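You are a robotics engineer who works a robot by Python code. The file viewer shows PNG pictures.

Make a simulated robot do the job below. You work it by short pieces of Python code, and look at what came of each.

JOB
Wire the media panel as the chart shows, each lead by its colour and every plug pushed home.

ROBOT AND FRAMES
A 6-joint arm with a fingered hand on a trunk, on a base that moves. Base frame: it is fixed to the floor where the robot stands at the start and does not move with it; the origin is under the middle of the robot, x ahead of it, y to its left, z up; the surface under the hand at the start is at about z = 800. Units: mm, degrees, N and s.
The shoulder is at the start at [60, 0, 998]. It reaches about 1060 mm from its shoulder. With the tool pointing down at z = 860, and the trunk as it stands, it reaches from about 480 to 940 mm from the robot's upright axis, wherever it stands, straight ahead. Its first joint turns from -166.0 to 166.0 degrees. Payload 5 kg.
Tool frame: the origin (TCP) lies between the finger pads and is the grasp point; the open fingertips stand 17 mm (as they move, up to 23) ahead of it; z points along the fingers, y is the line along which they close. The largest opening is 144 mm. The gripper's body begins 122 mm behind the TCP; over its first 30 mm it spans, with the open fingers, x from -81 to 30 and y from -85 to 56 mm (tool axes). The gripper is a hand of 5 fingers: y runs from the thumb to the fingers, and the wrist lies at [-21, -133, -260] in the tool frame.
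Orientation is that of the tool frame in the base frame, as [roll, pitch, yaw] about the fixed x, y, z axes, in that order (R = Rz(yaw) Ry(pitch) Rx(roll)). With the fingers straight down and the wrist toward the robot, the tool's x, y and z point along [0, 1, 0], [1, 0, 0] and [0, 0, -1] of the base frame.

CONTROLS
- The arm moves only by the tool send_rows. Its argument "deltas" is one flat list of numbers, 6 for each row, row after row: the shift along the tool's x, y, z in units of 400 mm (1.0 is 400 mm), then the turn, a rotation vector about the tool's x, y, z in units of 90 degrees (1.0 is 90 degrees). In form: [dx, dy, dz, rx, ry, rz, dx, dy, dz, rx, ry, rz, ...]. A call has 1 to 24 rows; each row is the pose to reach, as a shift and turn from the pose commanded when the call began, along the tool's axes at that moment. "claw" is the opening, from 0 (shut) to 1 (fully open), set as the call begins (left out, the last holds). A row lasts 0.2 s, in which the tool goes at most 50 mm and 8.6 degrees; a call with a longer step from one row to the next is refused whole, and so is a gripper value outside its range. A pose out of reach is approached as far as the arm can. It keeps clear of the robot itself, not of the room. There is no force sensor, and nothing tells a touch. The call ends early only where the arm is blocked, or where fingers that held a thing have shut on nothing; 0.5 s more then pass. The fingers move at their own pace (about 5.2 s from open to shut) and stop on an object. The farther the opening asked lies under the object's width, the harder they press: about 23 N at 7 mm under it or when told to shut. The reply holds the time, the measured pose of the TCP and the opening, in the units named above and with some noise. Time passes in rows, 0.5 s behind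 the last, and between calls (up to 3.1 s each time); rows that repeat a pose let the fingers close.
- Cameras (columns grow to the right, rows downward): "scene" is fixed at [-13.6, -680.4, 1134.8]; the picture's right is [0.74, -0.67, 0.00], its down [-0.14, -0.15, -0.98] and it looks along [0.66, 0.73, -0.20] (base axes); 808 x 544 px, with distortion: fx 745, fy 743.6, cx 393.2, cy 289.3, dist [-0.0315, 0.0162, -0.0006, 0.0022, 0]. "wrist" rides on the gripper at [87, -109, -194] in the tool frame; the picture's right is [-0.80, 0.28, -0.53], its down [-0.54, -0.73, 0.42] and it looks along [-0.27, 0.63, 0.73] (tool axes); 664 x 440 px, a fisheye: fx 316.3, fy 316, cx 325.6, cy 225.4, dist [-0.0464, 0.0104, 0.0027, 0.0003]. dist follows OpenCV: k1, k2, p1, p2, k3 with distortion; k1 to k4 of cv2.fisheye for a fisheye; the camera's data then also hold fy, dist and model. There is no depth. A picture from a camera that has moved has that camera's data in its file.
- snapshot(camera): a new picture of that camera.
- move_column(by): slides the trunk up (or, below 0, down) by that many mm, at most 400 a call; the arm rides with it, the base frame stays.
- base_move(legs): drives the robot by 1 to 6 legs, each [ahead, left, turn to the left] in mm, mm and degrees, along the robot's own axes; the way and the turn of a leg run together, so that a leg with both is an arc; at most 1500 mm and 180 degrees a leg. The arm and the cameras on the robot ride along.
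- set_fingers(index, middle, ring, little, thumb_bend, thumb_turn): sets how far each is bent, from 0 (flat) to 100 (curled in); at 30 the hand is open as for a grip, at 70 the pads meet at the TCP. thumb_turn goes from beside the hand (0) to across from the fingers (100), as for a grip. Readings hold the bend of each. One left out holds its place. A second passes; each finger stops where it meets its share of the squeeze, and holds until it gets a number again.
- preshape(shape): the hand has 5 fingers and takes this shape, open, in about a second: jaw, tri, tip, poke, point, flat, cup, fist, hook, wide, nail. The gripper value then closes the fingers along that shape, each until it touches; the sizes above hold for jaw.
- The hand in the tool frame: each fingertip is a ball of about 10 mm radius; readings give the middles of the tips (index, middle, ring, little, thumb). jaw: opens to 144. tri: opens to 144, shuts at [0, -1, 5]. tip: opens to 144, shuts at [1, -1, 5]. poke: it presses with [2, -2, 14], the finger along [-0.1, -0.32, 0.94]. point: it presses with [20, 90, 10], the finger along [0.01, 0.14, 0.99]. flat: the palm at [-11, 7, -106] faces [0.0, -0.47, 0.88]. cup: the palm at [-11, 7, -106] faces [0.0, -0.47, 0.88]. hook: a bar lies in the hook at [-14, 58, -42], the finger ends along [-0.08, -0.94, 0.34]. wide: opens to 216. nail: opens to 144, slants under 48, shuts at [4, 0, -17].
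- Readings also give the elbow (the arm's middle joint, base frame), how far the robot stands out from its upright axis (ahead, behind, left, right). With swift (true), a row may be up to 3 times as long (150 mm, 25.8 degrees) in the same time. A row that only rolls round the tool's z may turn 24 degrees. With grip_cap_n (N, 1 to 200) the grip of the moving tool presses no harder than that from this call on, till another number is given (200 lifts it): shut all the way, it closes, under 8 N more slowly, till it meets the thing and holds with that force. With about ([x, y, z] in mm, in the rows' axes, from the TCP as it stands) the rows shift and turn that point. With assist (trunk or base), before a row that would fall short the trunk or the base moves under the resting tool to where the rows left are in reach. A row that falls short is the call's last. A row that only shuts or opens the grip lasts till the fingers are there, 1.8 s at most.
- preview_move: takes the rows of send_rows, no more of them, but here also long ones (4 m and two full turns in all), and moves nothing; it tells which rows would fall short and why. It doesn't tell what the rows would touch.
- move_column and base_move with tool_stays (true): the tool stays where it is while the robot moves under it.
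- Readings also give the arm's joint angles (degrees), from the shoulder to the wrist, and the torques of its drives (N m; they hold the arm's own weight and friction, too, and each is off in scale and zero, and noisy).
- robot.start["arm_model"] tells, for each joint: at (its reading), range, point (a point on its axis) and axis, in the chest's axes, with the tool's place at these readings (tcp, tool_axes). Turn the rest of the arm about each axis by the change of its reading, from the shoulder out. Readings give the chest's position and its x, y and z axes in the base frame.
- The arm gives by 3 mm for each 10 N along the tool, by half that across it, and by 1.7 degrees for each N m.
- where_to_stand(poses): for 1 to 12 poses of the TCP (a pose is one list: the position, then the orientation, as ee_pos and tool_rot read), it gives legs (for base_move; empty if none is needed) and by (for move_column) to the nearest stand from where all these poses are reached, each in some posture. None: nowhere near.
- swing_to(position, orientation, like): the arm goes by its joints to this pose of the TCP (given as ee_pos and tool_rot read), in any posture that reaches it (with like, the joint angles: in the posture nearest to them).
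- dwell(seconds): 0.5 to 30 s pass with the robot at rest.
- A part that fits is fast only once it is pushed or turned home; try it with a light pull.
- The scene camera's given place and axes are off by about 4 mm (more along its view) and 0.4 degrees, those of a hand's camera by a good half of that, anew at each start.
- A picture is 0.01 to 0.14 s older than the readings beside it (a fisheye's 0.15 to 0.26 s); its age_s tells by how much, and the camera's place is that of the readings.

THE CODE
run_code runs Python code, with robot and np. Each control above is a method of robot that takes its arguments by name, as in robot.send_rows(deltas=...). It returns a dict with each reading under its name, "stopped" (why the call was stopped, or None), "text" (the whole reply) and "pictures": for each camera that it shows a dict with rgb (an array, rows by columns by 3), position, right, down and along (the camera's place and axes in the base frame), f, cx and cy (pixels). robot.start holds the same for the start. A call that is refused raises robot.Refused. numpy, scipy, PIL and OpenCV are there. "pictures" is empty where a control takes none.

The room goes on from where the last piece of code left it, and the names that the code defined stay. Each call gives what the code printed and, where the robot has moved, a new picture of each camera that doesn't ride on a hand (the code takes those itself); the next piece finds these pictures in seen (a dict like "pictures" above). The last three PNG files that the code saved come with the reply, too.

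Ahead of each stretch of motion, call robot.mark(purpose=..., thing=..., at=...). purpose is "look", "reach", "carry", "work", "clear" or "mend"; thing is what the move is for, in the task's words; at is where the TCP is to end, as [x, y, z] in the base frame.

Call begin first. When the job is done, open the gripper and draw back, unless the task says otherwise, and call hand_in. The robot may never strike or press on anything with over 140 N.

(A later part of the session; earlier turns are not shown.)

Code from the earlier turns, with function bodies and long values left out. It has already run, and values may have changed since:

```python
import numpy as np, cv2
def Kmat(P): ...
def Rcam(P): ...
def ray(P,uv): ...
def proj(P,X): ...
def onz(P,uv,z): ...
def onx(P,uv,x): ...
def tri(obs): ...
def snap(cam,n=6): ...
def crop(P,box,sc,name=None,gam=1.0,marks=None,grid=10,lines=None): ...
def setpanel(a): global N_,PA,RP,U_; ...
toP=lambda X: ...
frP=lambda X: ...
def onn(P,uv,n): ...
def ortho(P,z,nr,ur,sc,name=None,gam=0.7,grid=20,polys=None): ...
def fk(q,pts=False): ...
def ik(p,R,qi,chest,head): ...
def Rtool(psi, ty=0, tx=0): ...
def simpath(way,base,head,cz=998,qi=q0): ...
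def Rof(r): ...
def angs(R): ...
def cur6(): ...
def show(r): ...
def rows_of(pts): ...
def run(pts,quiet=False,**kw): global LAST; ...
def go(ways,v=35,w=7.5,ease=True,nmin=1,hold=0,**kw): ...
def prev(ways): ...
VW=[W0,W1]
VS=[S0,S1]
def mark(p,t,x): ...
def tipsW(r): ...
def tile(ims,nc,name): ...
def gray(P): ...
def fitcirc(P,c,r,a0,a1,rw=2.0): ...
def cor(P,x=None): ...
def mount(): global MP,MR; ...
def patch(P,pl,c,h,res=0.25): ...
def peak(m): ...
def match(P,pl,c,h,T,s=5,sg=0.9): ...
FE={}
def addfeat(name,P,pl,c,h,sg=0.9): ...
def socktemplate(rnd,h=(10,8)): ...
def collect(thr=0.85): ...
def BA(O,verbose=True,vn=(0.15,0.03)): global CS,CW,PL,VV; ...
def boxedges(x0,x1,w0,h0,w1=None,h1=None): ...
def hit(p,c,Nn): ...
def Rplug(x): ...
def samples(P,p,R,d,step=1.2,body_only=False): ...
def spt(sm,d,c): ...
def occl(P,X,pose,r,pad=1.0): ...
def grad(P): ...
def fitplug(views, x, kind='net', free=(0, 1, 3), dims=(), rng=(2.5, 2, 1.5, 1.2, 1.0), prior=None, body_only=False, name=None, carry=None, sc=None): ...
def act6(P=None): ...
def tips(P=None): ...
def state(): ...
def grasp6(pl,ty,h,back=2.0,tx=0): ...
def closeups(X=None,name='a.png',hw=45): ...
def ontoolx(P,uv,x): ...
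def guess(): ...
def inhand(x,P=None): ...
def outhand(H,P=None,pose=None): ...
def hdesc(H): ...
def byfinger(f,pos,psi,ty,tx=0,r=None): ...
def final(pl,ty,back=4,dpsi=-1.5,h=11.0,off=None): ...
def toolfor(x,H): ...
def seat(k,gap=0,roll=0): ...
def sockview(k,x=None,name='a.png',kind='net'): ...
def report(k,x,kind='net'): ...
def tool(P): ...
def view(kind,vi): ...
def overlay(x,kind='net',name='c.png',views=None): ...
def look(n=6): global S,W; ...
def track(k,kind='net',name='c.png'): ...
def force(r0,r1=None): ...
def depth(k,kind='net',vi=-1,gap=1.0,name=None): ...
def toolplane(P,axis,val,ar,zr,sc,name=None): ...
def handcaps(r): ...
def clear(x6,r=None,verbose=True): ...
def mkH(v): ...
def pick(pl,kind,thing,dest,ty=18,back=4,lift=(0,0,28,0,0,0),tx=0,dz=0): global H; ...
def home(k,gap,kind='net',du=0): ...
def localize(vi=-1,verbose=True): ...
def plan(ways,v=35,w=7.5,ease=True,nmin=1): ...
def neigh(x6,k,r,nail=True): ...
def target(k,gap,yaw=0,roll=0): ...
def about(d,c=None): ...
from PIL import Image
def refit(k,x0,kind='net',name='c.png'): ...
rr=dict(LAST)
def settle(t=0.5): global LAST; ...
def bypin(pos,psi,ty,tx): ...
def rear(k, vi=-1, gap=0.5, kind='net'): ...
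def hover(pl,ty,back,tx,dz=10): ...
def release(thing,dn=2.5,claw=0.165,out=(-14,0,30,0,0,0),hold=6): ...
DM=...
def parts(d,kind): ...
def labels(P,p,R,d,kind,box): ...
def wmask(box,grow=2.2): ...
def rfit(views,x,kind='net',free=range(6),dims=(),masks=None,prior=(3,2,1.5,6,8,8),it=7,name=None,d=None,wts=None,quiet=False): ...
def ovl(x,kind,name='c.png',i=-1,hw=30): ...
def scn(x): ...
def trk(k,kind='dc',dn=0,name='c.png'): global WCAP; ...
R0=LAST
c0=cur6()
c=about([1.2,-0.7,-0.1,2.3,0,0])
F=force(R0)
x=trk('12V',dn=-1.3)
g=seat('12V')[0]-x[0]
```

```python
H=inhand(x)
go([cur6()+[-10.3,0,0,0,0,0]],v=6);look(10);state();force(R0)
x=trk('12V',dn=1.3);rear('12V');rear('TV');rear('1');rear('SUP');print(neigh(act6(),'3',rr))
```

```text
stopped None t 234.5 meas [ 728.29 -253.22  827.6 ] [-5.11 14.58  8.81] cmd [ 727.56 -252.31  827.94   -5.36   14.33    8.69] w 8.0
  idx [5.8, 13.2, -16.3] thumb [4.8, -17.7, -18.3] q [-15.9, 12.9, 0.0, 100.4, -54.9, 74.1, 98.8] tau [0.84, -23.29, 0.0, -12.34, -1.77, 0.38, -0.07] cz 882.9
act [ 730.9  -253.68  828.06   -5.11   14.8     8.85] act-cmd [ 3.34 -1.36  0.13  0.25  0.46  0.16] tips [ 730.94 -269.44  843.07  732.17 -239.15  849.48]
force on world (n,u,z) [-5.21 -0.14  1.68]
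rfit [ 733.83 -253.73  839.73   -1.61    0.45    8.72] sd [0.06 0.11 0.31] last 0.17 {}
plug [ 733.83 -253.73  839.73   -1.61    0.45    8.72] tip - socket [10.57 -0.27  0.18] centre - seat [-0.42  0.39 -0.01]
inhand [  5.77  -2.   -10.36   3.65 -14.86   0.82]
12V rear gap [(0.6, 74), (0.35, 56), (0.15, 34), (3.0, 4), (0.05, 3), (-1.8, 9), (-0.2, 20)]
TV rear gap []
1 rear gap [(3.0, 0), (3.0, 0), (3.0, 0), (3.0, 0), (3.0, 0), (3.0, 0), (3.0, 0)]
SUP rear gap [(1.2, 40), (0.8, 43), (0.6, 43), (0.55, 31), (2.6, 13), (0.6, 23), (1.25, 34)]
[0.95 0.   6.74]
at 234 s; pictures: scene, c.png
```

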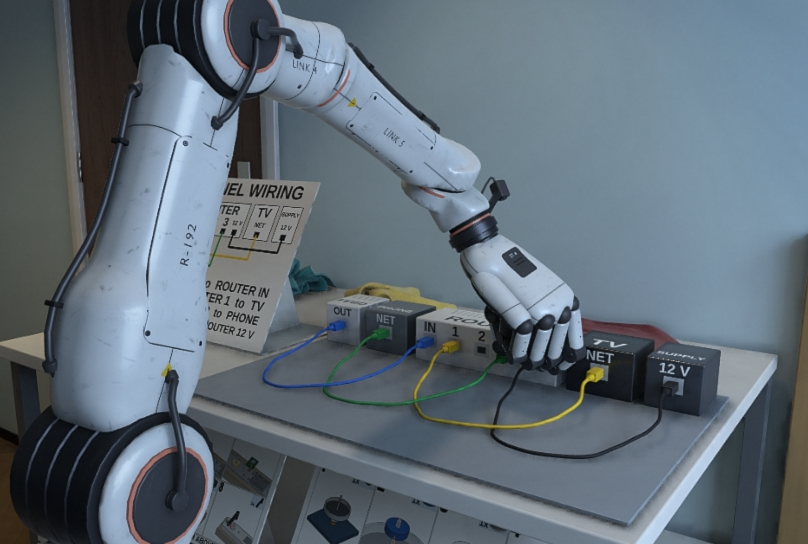

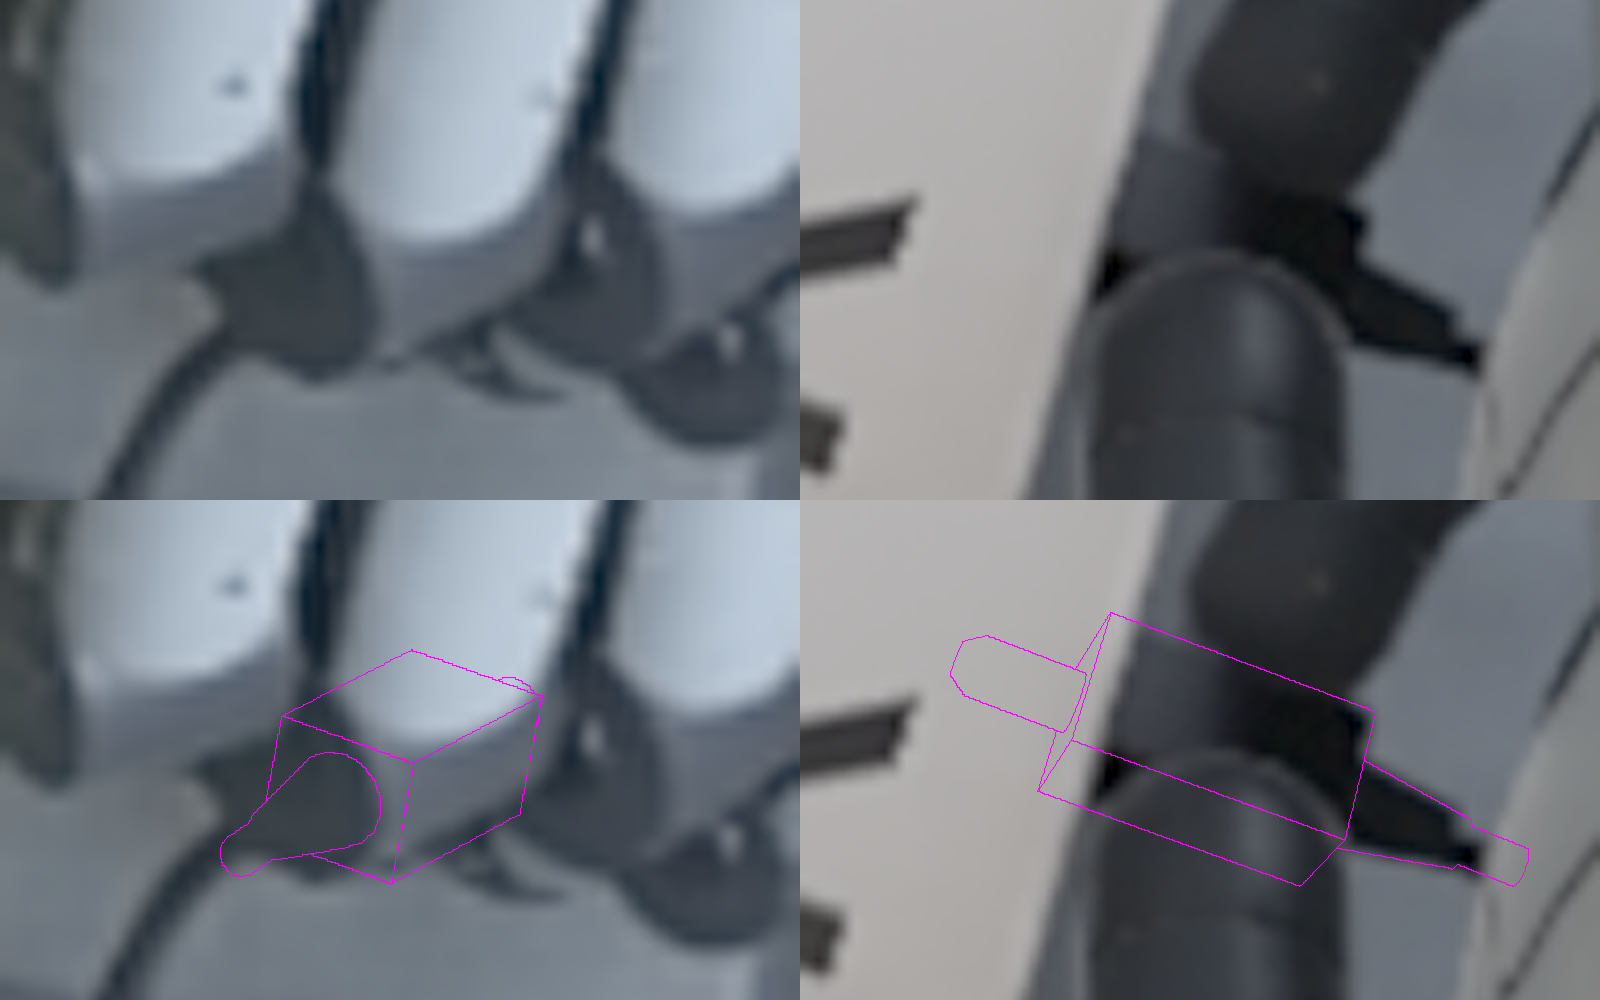

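```python
release('black plug in ROUTER 12 V',dn=3.3,claw=0.12,out=(-26,0,36,2,0,-3),hold=7)
look(16);state()
for k in('IN','1','3','12V','TV','SUP'): rear(k)
ortho(view('w',-1),845.3,(690,775),(-460,-60),4.2,'a.png')
Image.fromarray(np.array(crop(VS[-1],(300,290,730,420),4,None,0.7))).save('b.png')
```

```text
stopped None t 236.9 meas [ 704.21 -252.88  862.8 ] [-3.21 14.57  5.71] cmd [ 704.86 -252.31  863.94   -3.36   14.33    5.69] w 17.3
  idx [3.9, 19.3, -15.9] thumb [3.7, -19.7, -17.3] q [-17.5, 7.6, 0.0, 102.7, -58.6, 78.2, 95.7] tau [-0.06, -21.9, -0.2, -14.04, -1.96, -0.76, 0.04] cz 884.8
act [ 705.77 -253.03  863.38   -3.08   14.46    5.93] act-cmd [ 0.9  -0.71 -0.55  0.28  0.13  0.24] tips [ 704.45 -273.88  877.67  705.98 -235.25  883.  ]
IN rear gap [(3.0, 0), (3.0, 0), (3.0, 0), (3.0, 0), (3.0, 0), (3.0, 0), (3.0, 0)]
1 rear gap [(1.7, 1688), (3.0, 0), (3.0, 0), (3.0, 0), (3.0, 0), (3.0, 0), (3.0, 0)]
3 rear gap [(0.4, 21), (1.5, 18), (1.45, 31), (1.25, 25), (0.4, 14), (0.55, 19), (0.85, 34)]
12V rear gap [(1.45, 16), (1.6, 33), (1.85, 22), (1.55, 33), (0.5, 17), (0.45, 23), (0.7, 38)]
TV rear gap [(1.25, 43), (1.6, 36), (1.85, 18), (1.15, 25), (1.9, 7), (0.75, 43), (1.0, 65)]
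SUP rear gap [(1.2, 33), (1.1, 33), (0.75, 32), (0.45, 32), (-0.3, 13), (0.4, 17), (0.45, 29)]
at 237 s; pictures: scene, a.png, b.png
```

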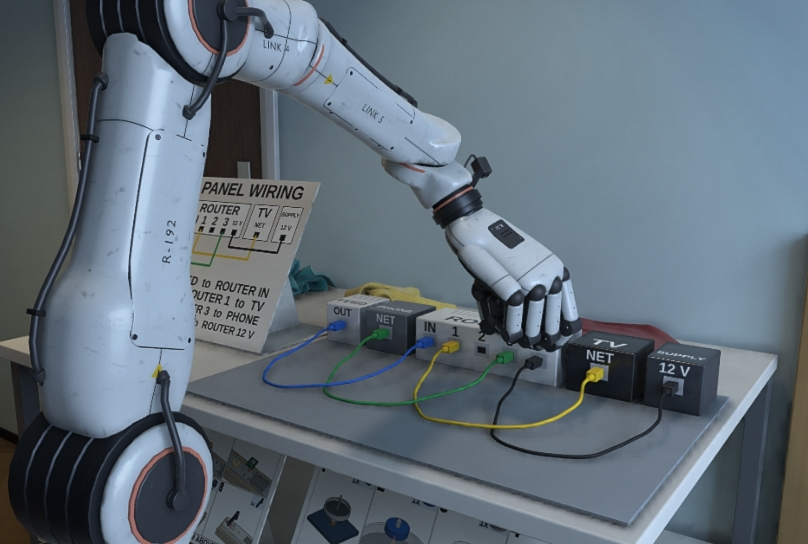

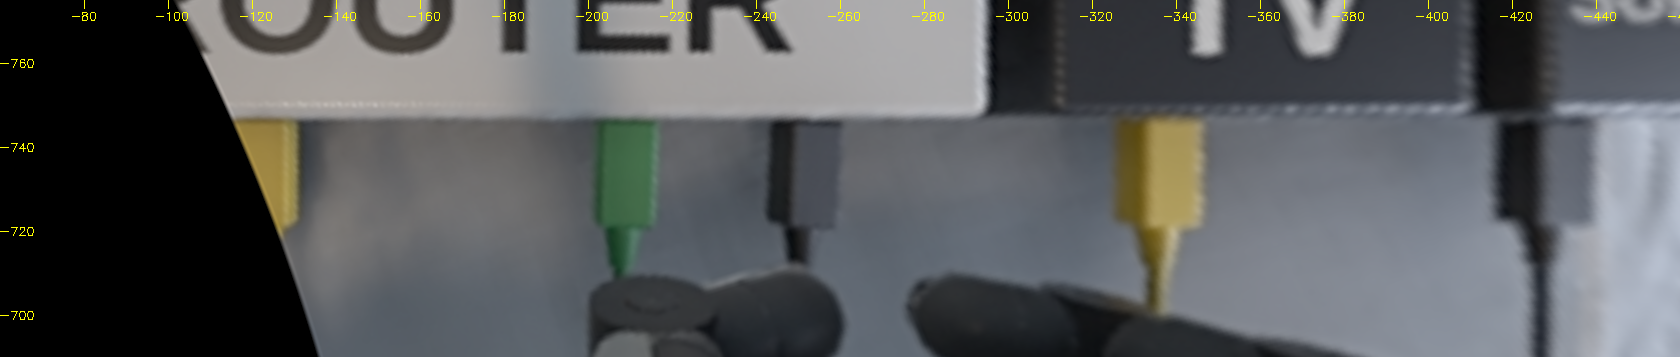

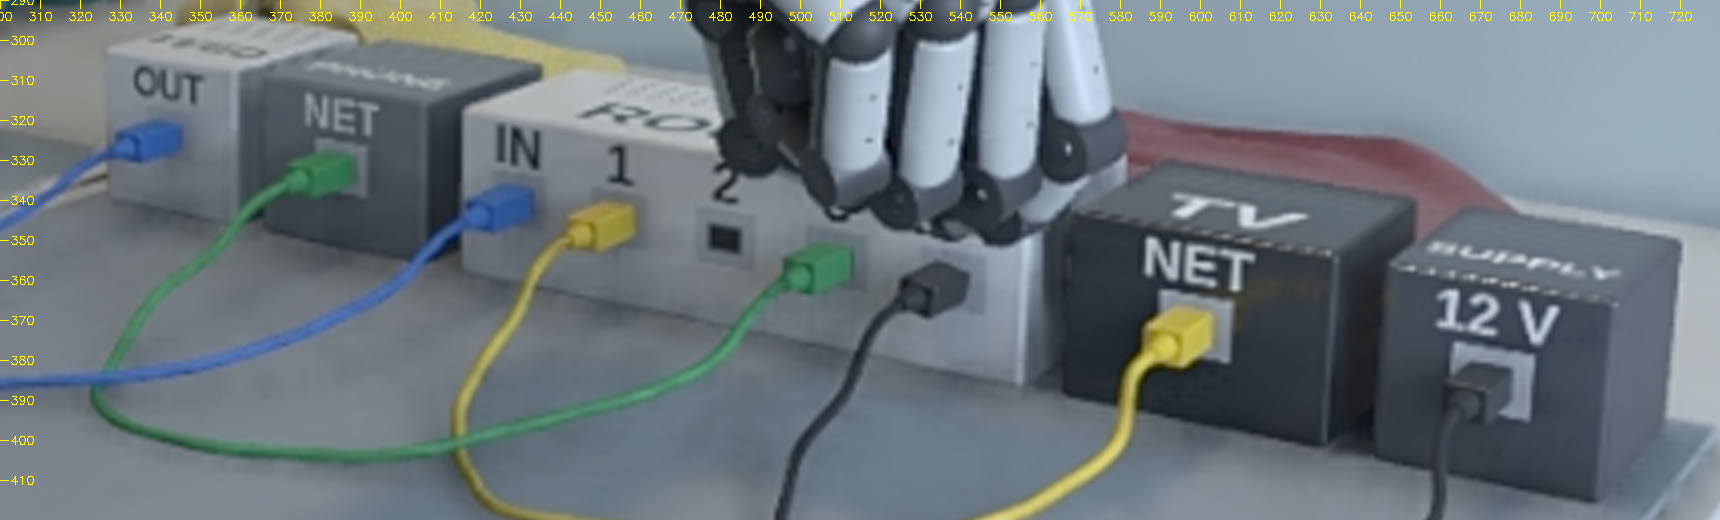

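```python
look(40)
P=view('w',-1);print(toP(P['position']))
ims=[]
for k in('3','12V','TV','SUP'):
    u=FE[k]['c'][1];ims.append(ortho(P,845.3,(708,754),(u-13,u+17),14,None,grid=5))
print([type(i) for i in ims])
Image.fromarray(np.hstack([np.array(i) for i in ims])).save('a.png')
for k in('3','12V','TV','SUP'):
    kind='dc' if k in('12V','SUP') else 'net';u=FE[k]['c'][1]
    m=[proj(P,frP(np.array([[743,u-14,845.3],[743,u+22,845.3],[714.5,u+22,845.3],[714.5,u-14,845.3]])))]
    x,_d=rfit([P],seat(k,0.5,roll=6 if k=='12V' else 0),kind,free=(0,1,3,5),masks=[m],prior=(3,2,1,3,3,4),it=5,quiet=True,d=dict(DM[kind],L=24.8));print(k,'gap',round(seat(k)[0]-x[0],2),x-seat(k))
Ps=view('s',-1);ims=[]
for k in('FEED','PHONE','IN','1','3','12V','TV','SUP'):
    c=np.round(proj(Ps,frP(FE[k]['c']-[10,0,0])));ims.append(crop(Ps,(*(c-16),*(c+16)),13,None,0.6))
tile(ims,4,'b.png')
```

```text
[ 745.51 -166.95 1083.48]
[<class 'numpy.ndarray'>, <class 'numpy.ndarray'>, <class 'numpy.ndarray'>, <class 'numpy.ndarray'>]
3 gap 0.87 [-0.87  0.55  0.   -2.7   0.    2.73]
12V gap 0.82 [-0.82  0.88  0.   -3.28  0.   12.23]
TV gap 0.91 [-0.91 -0.18  0.   -0.19  0.    2.33]
SUP gap 0.53 [-0.53 -0.03  0.   -0.85  0.    1.01]
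at 237 s; pictures: a.png, b.png
```

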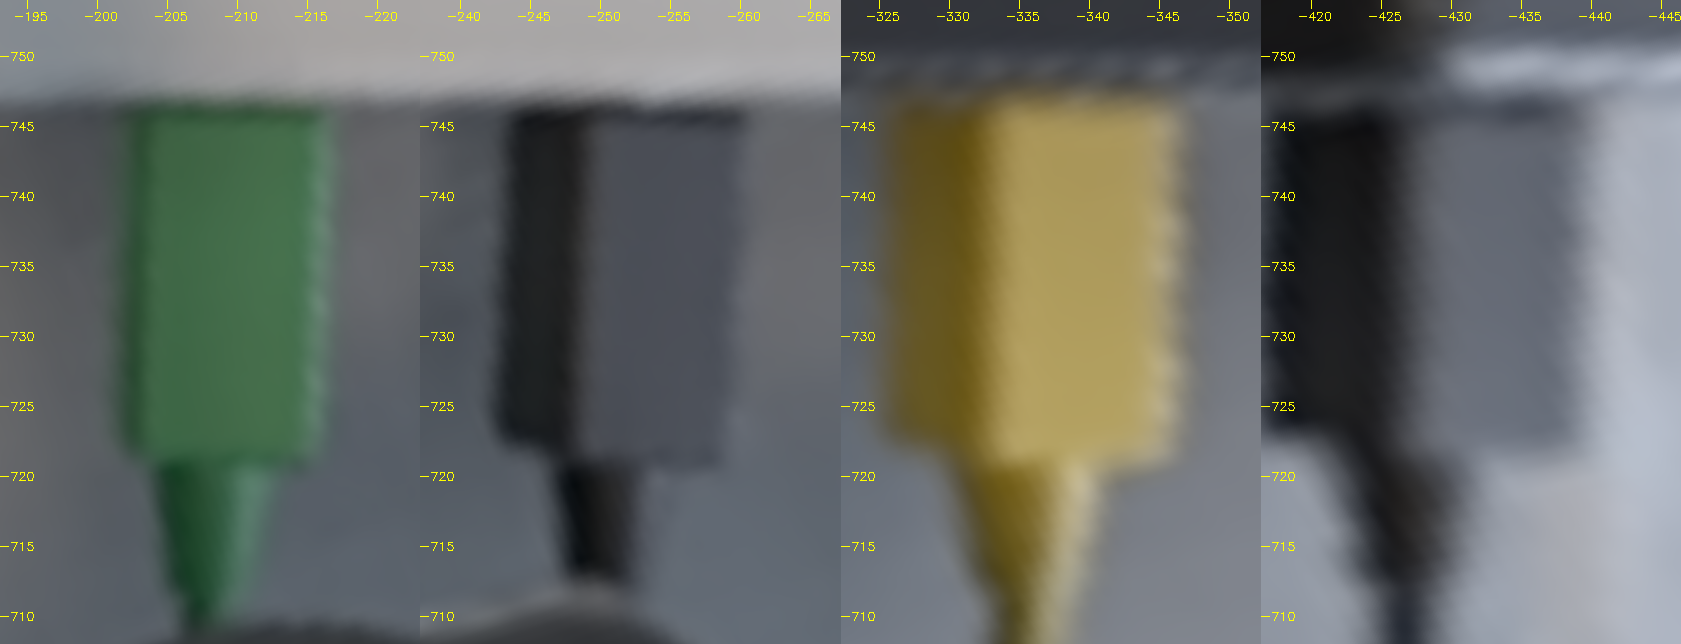

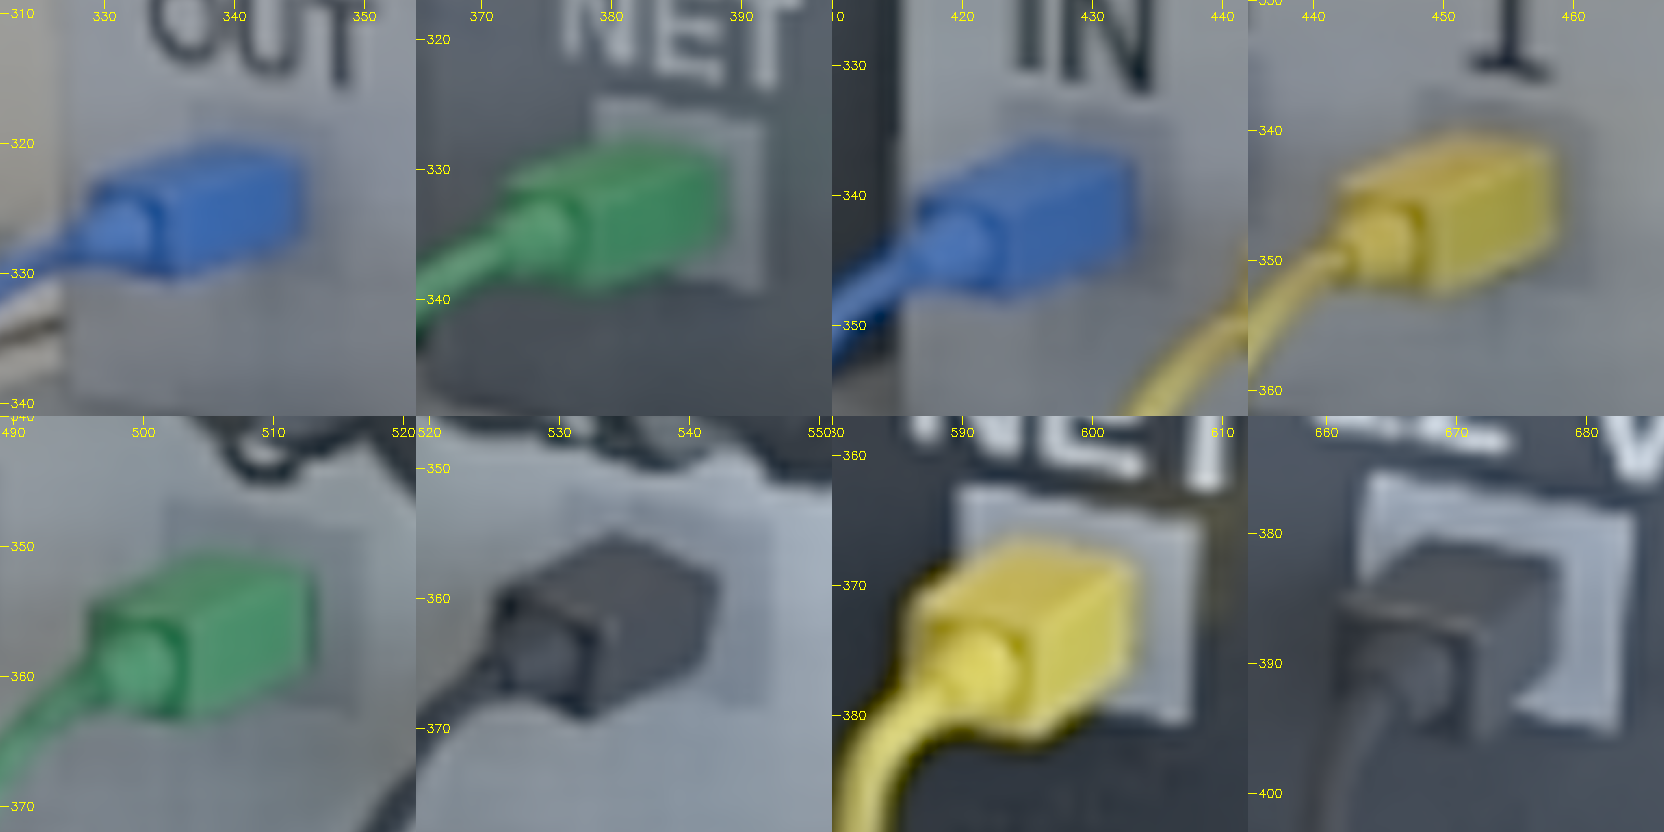

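```python
cf=np.array([570,-260,985,-12,10,0.]);mark('clear','media panel',cf)
go([cur6()+[-30,0,42,-2,0,-2],cf],v=22,claw=1.0,grip_cap_n=200);settle(2.5);look(10);state()
Image.fromarray(np.vstack([np.array(crop(VS[i],(90,165,790,530),2.3,None,0.75)) for i in(0,-1)])).save('a.png')
Image.fromarray(np.array(crop(VW[-1],(100,60,560,440),3,None,0.7))).save('b.png')
```

```text
stopped None t 239.6 meas [ 568.64 -261.63  985.9 ] [-11.64  10.1    0.3 ] cmd [ 570. -260.  985.  -12.   10.    0.] w 136.8
  idx [0.6, 80.0, 4.3] thumb [0.4, -82.9, 3.2] q [-21.8, -9.4, 0.0, 104.8, -73.2, 110.2, 80.5] tau [0.03, -13.67, 0.21, -13.67, -2.41, -0.99, 0.07] cz 884.8
stopped None t 242.1 meas [ 568.84 -261.67  985.9 ] [-11.65  10.1    0.2 ] cmd [ 570. -260.  985.  -12.   10.    0.] w 136.8
  idx [0.6, 80.0, 4.3] thumb [0.4, -82.9, 3.2] q [-21.9, -9.4, 0.0, 104.8, -73.3, 110.2, 80.5] tau [0.24, -13.84, -0.37, -13.3, -2.33, -1.13, 0.06] cz 884.8
act [ 569.48 -261.88  985.94  -11.54   10.07    0.19] act-cmd [-0.52 -1.88  0.94  0.46  0.07  0.19] tips [ 554.79 -340.52  981.56  587.   -180.84  983.13]
at 243 s; pictures: scene, a.png, b.png
```

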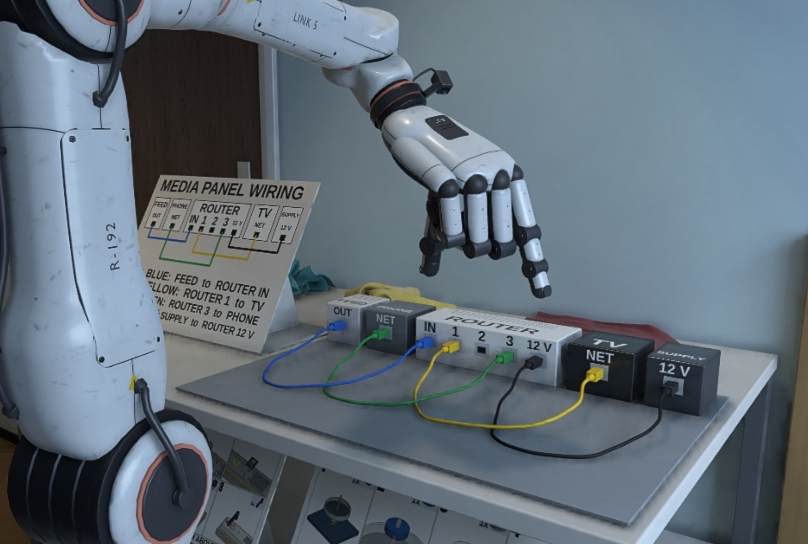

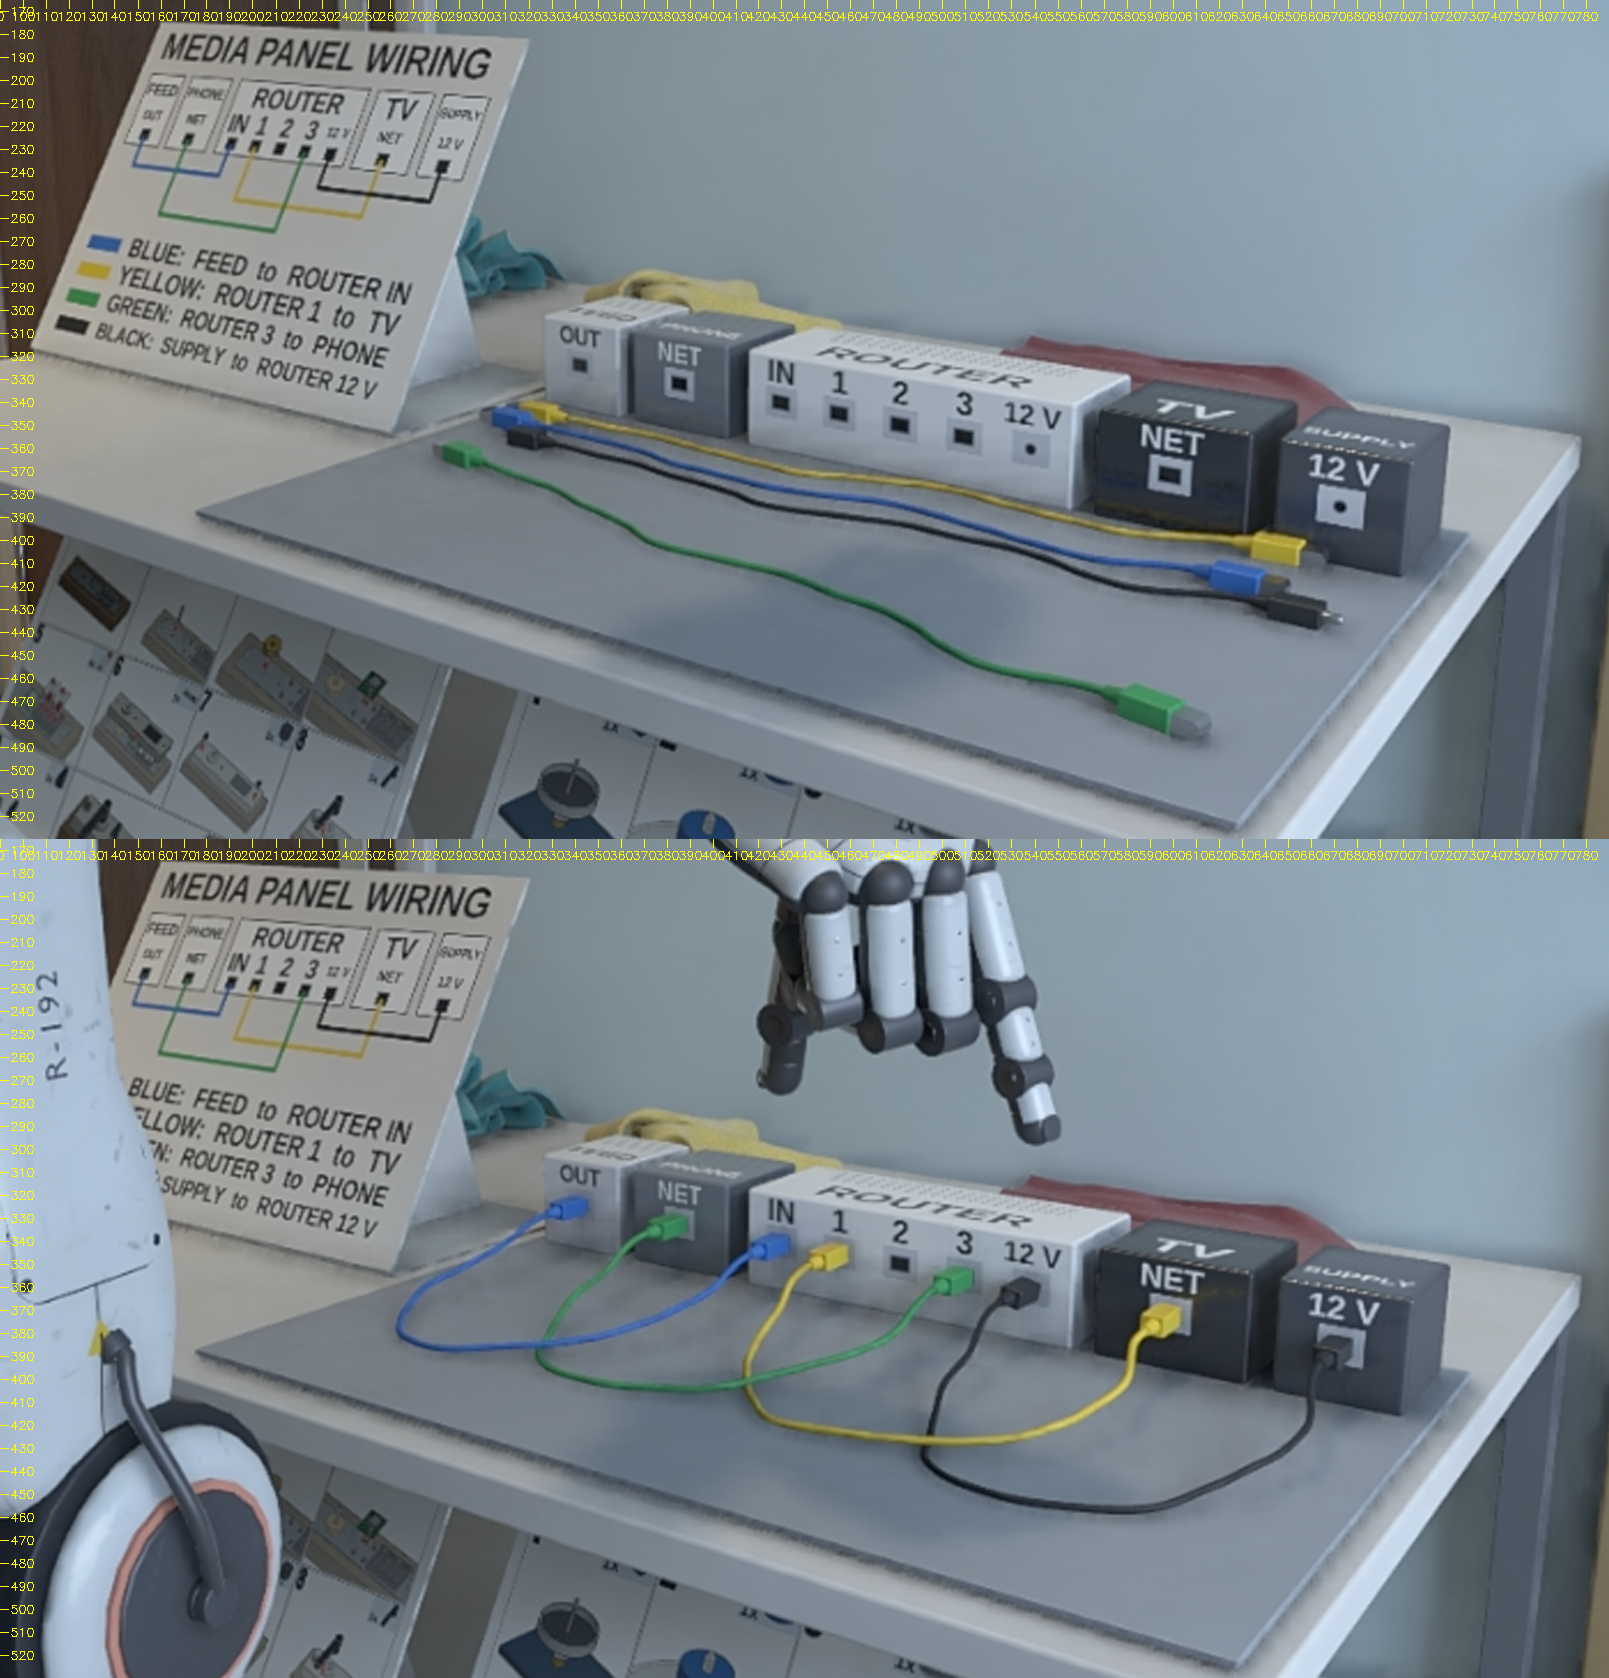

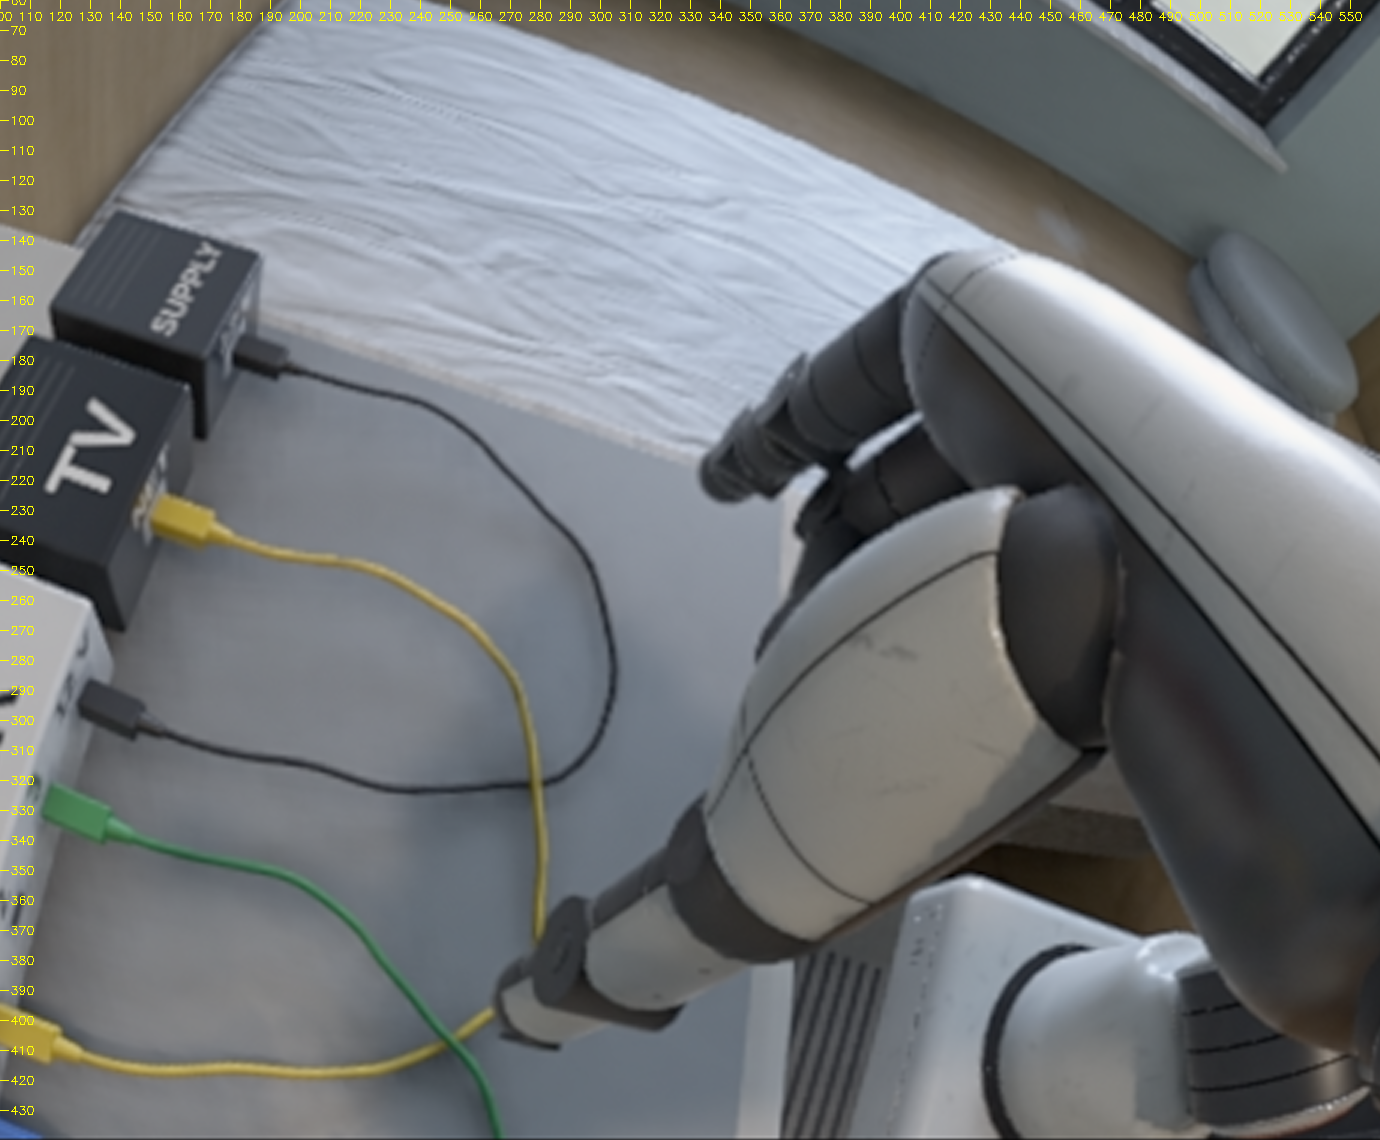

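Request:
hand_in()

```text
Handed in.
```

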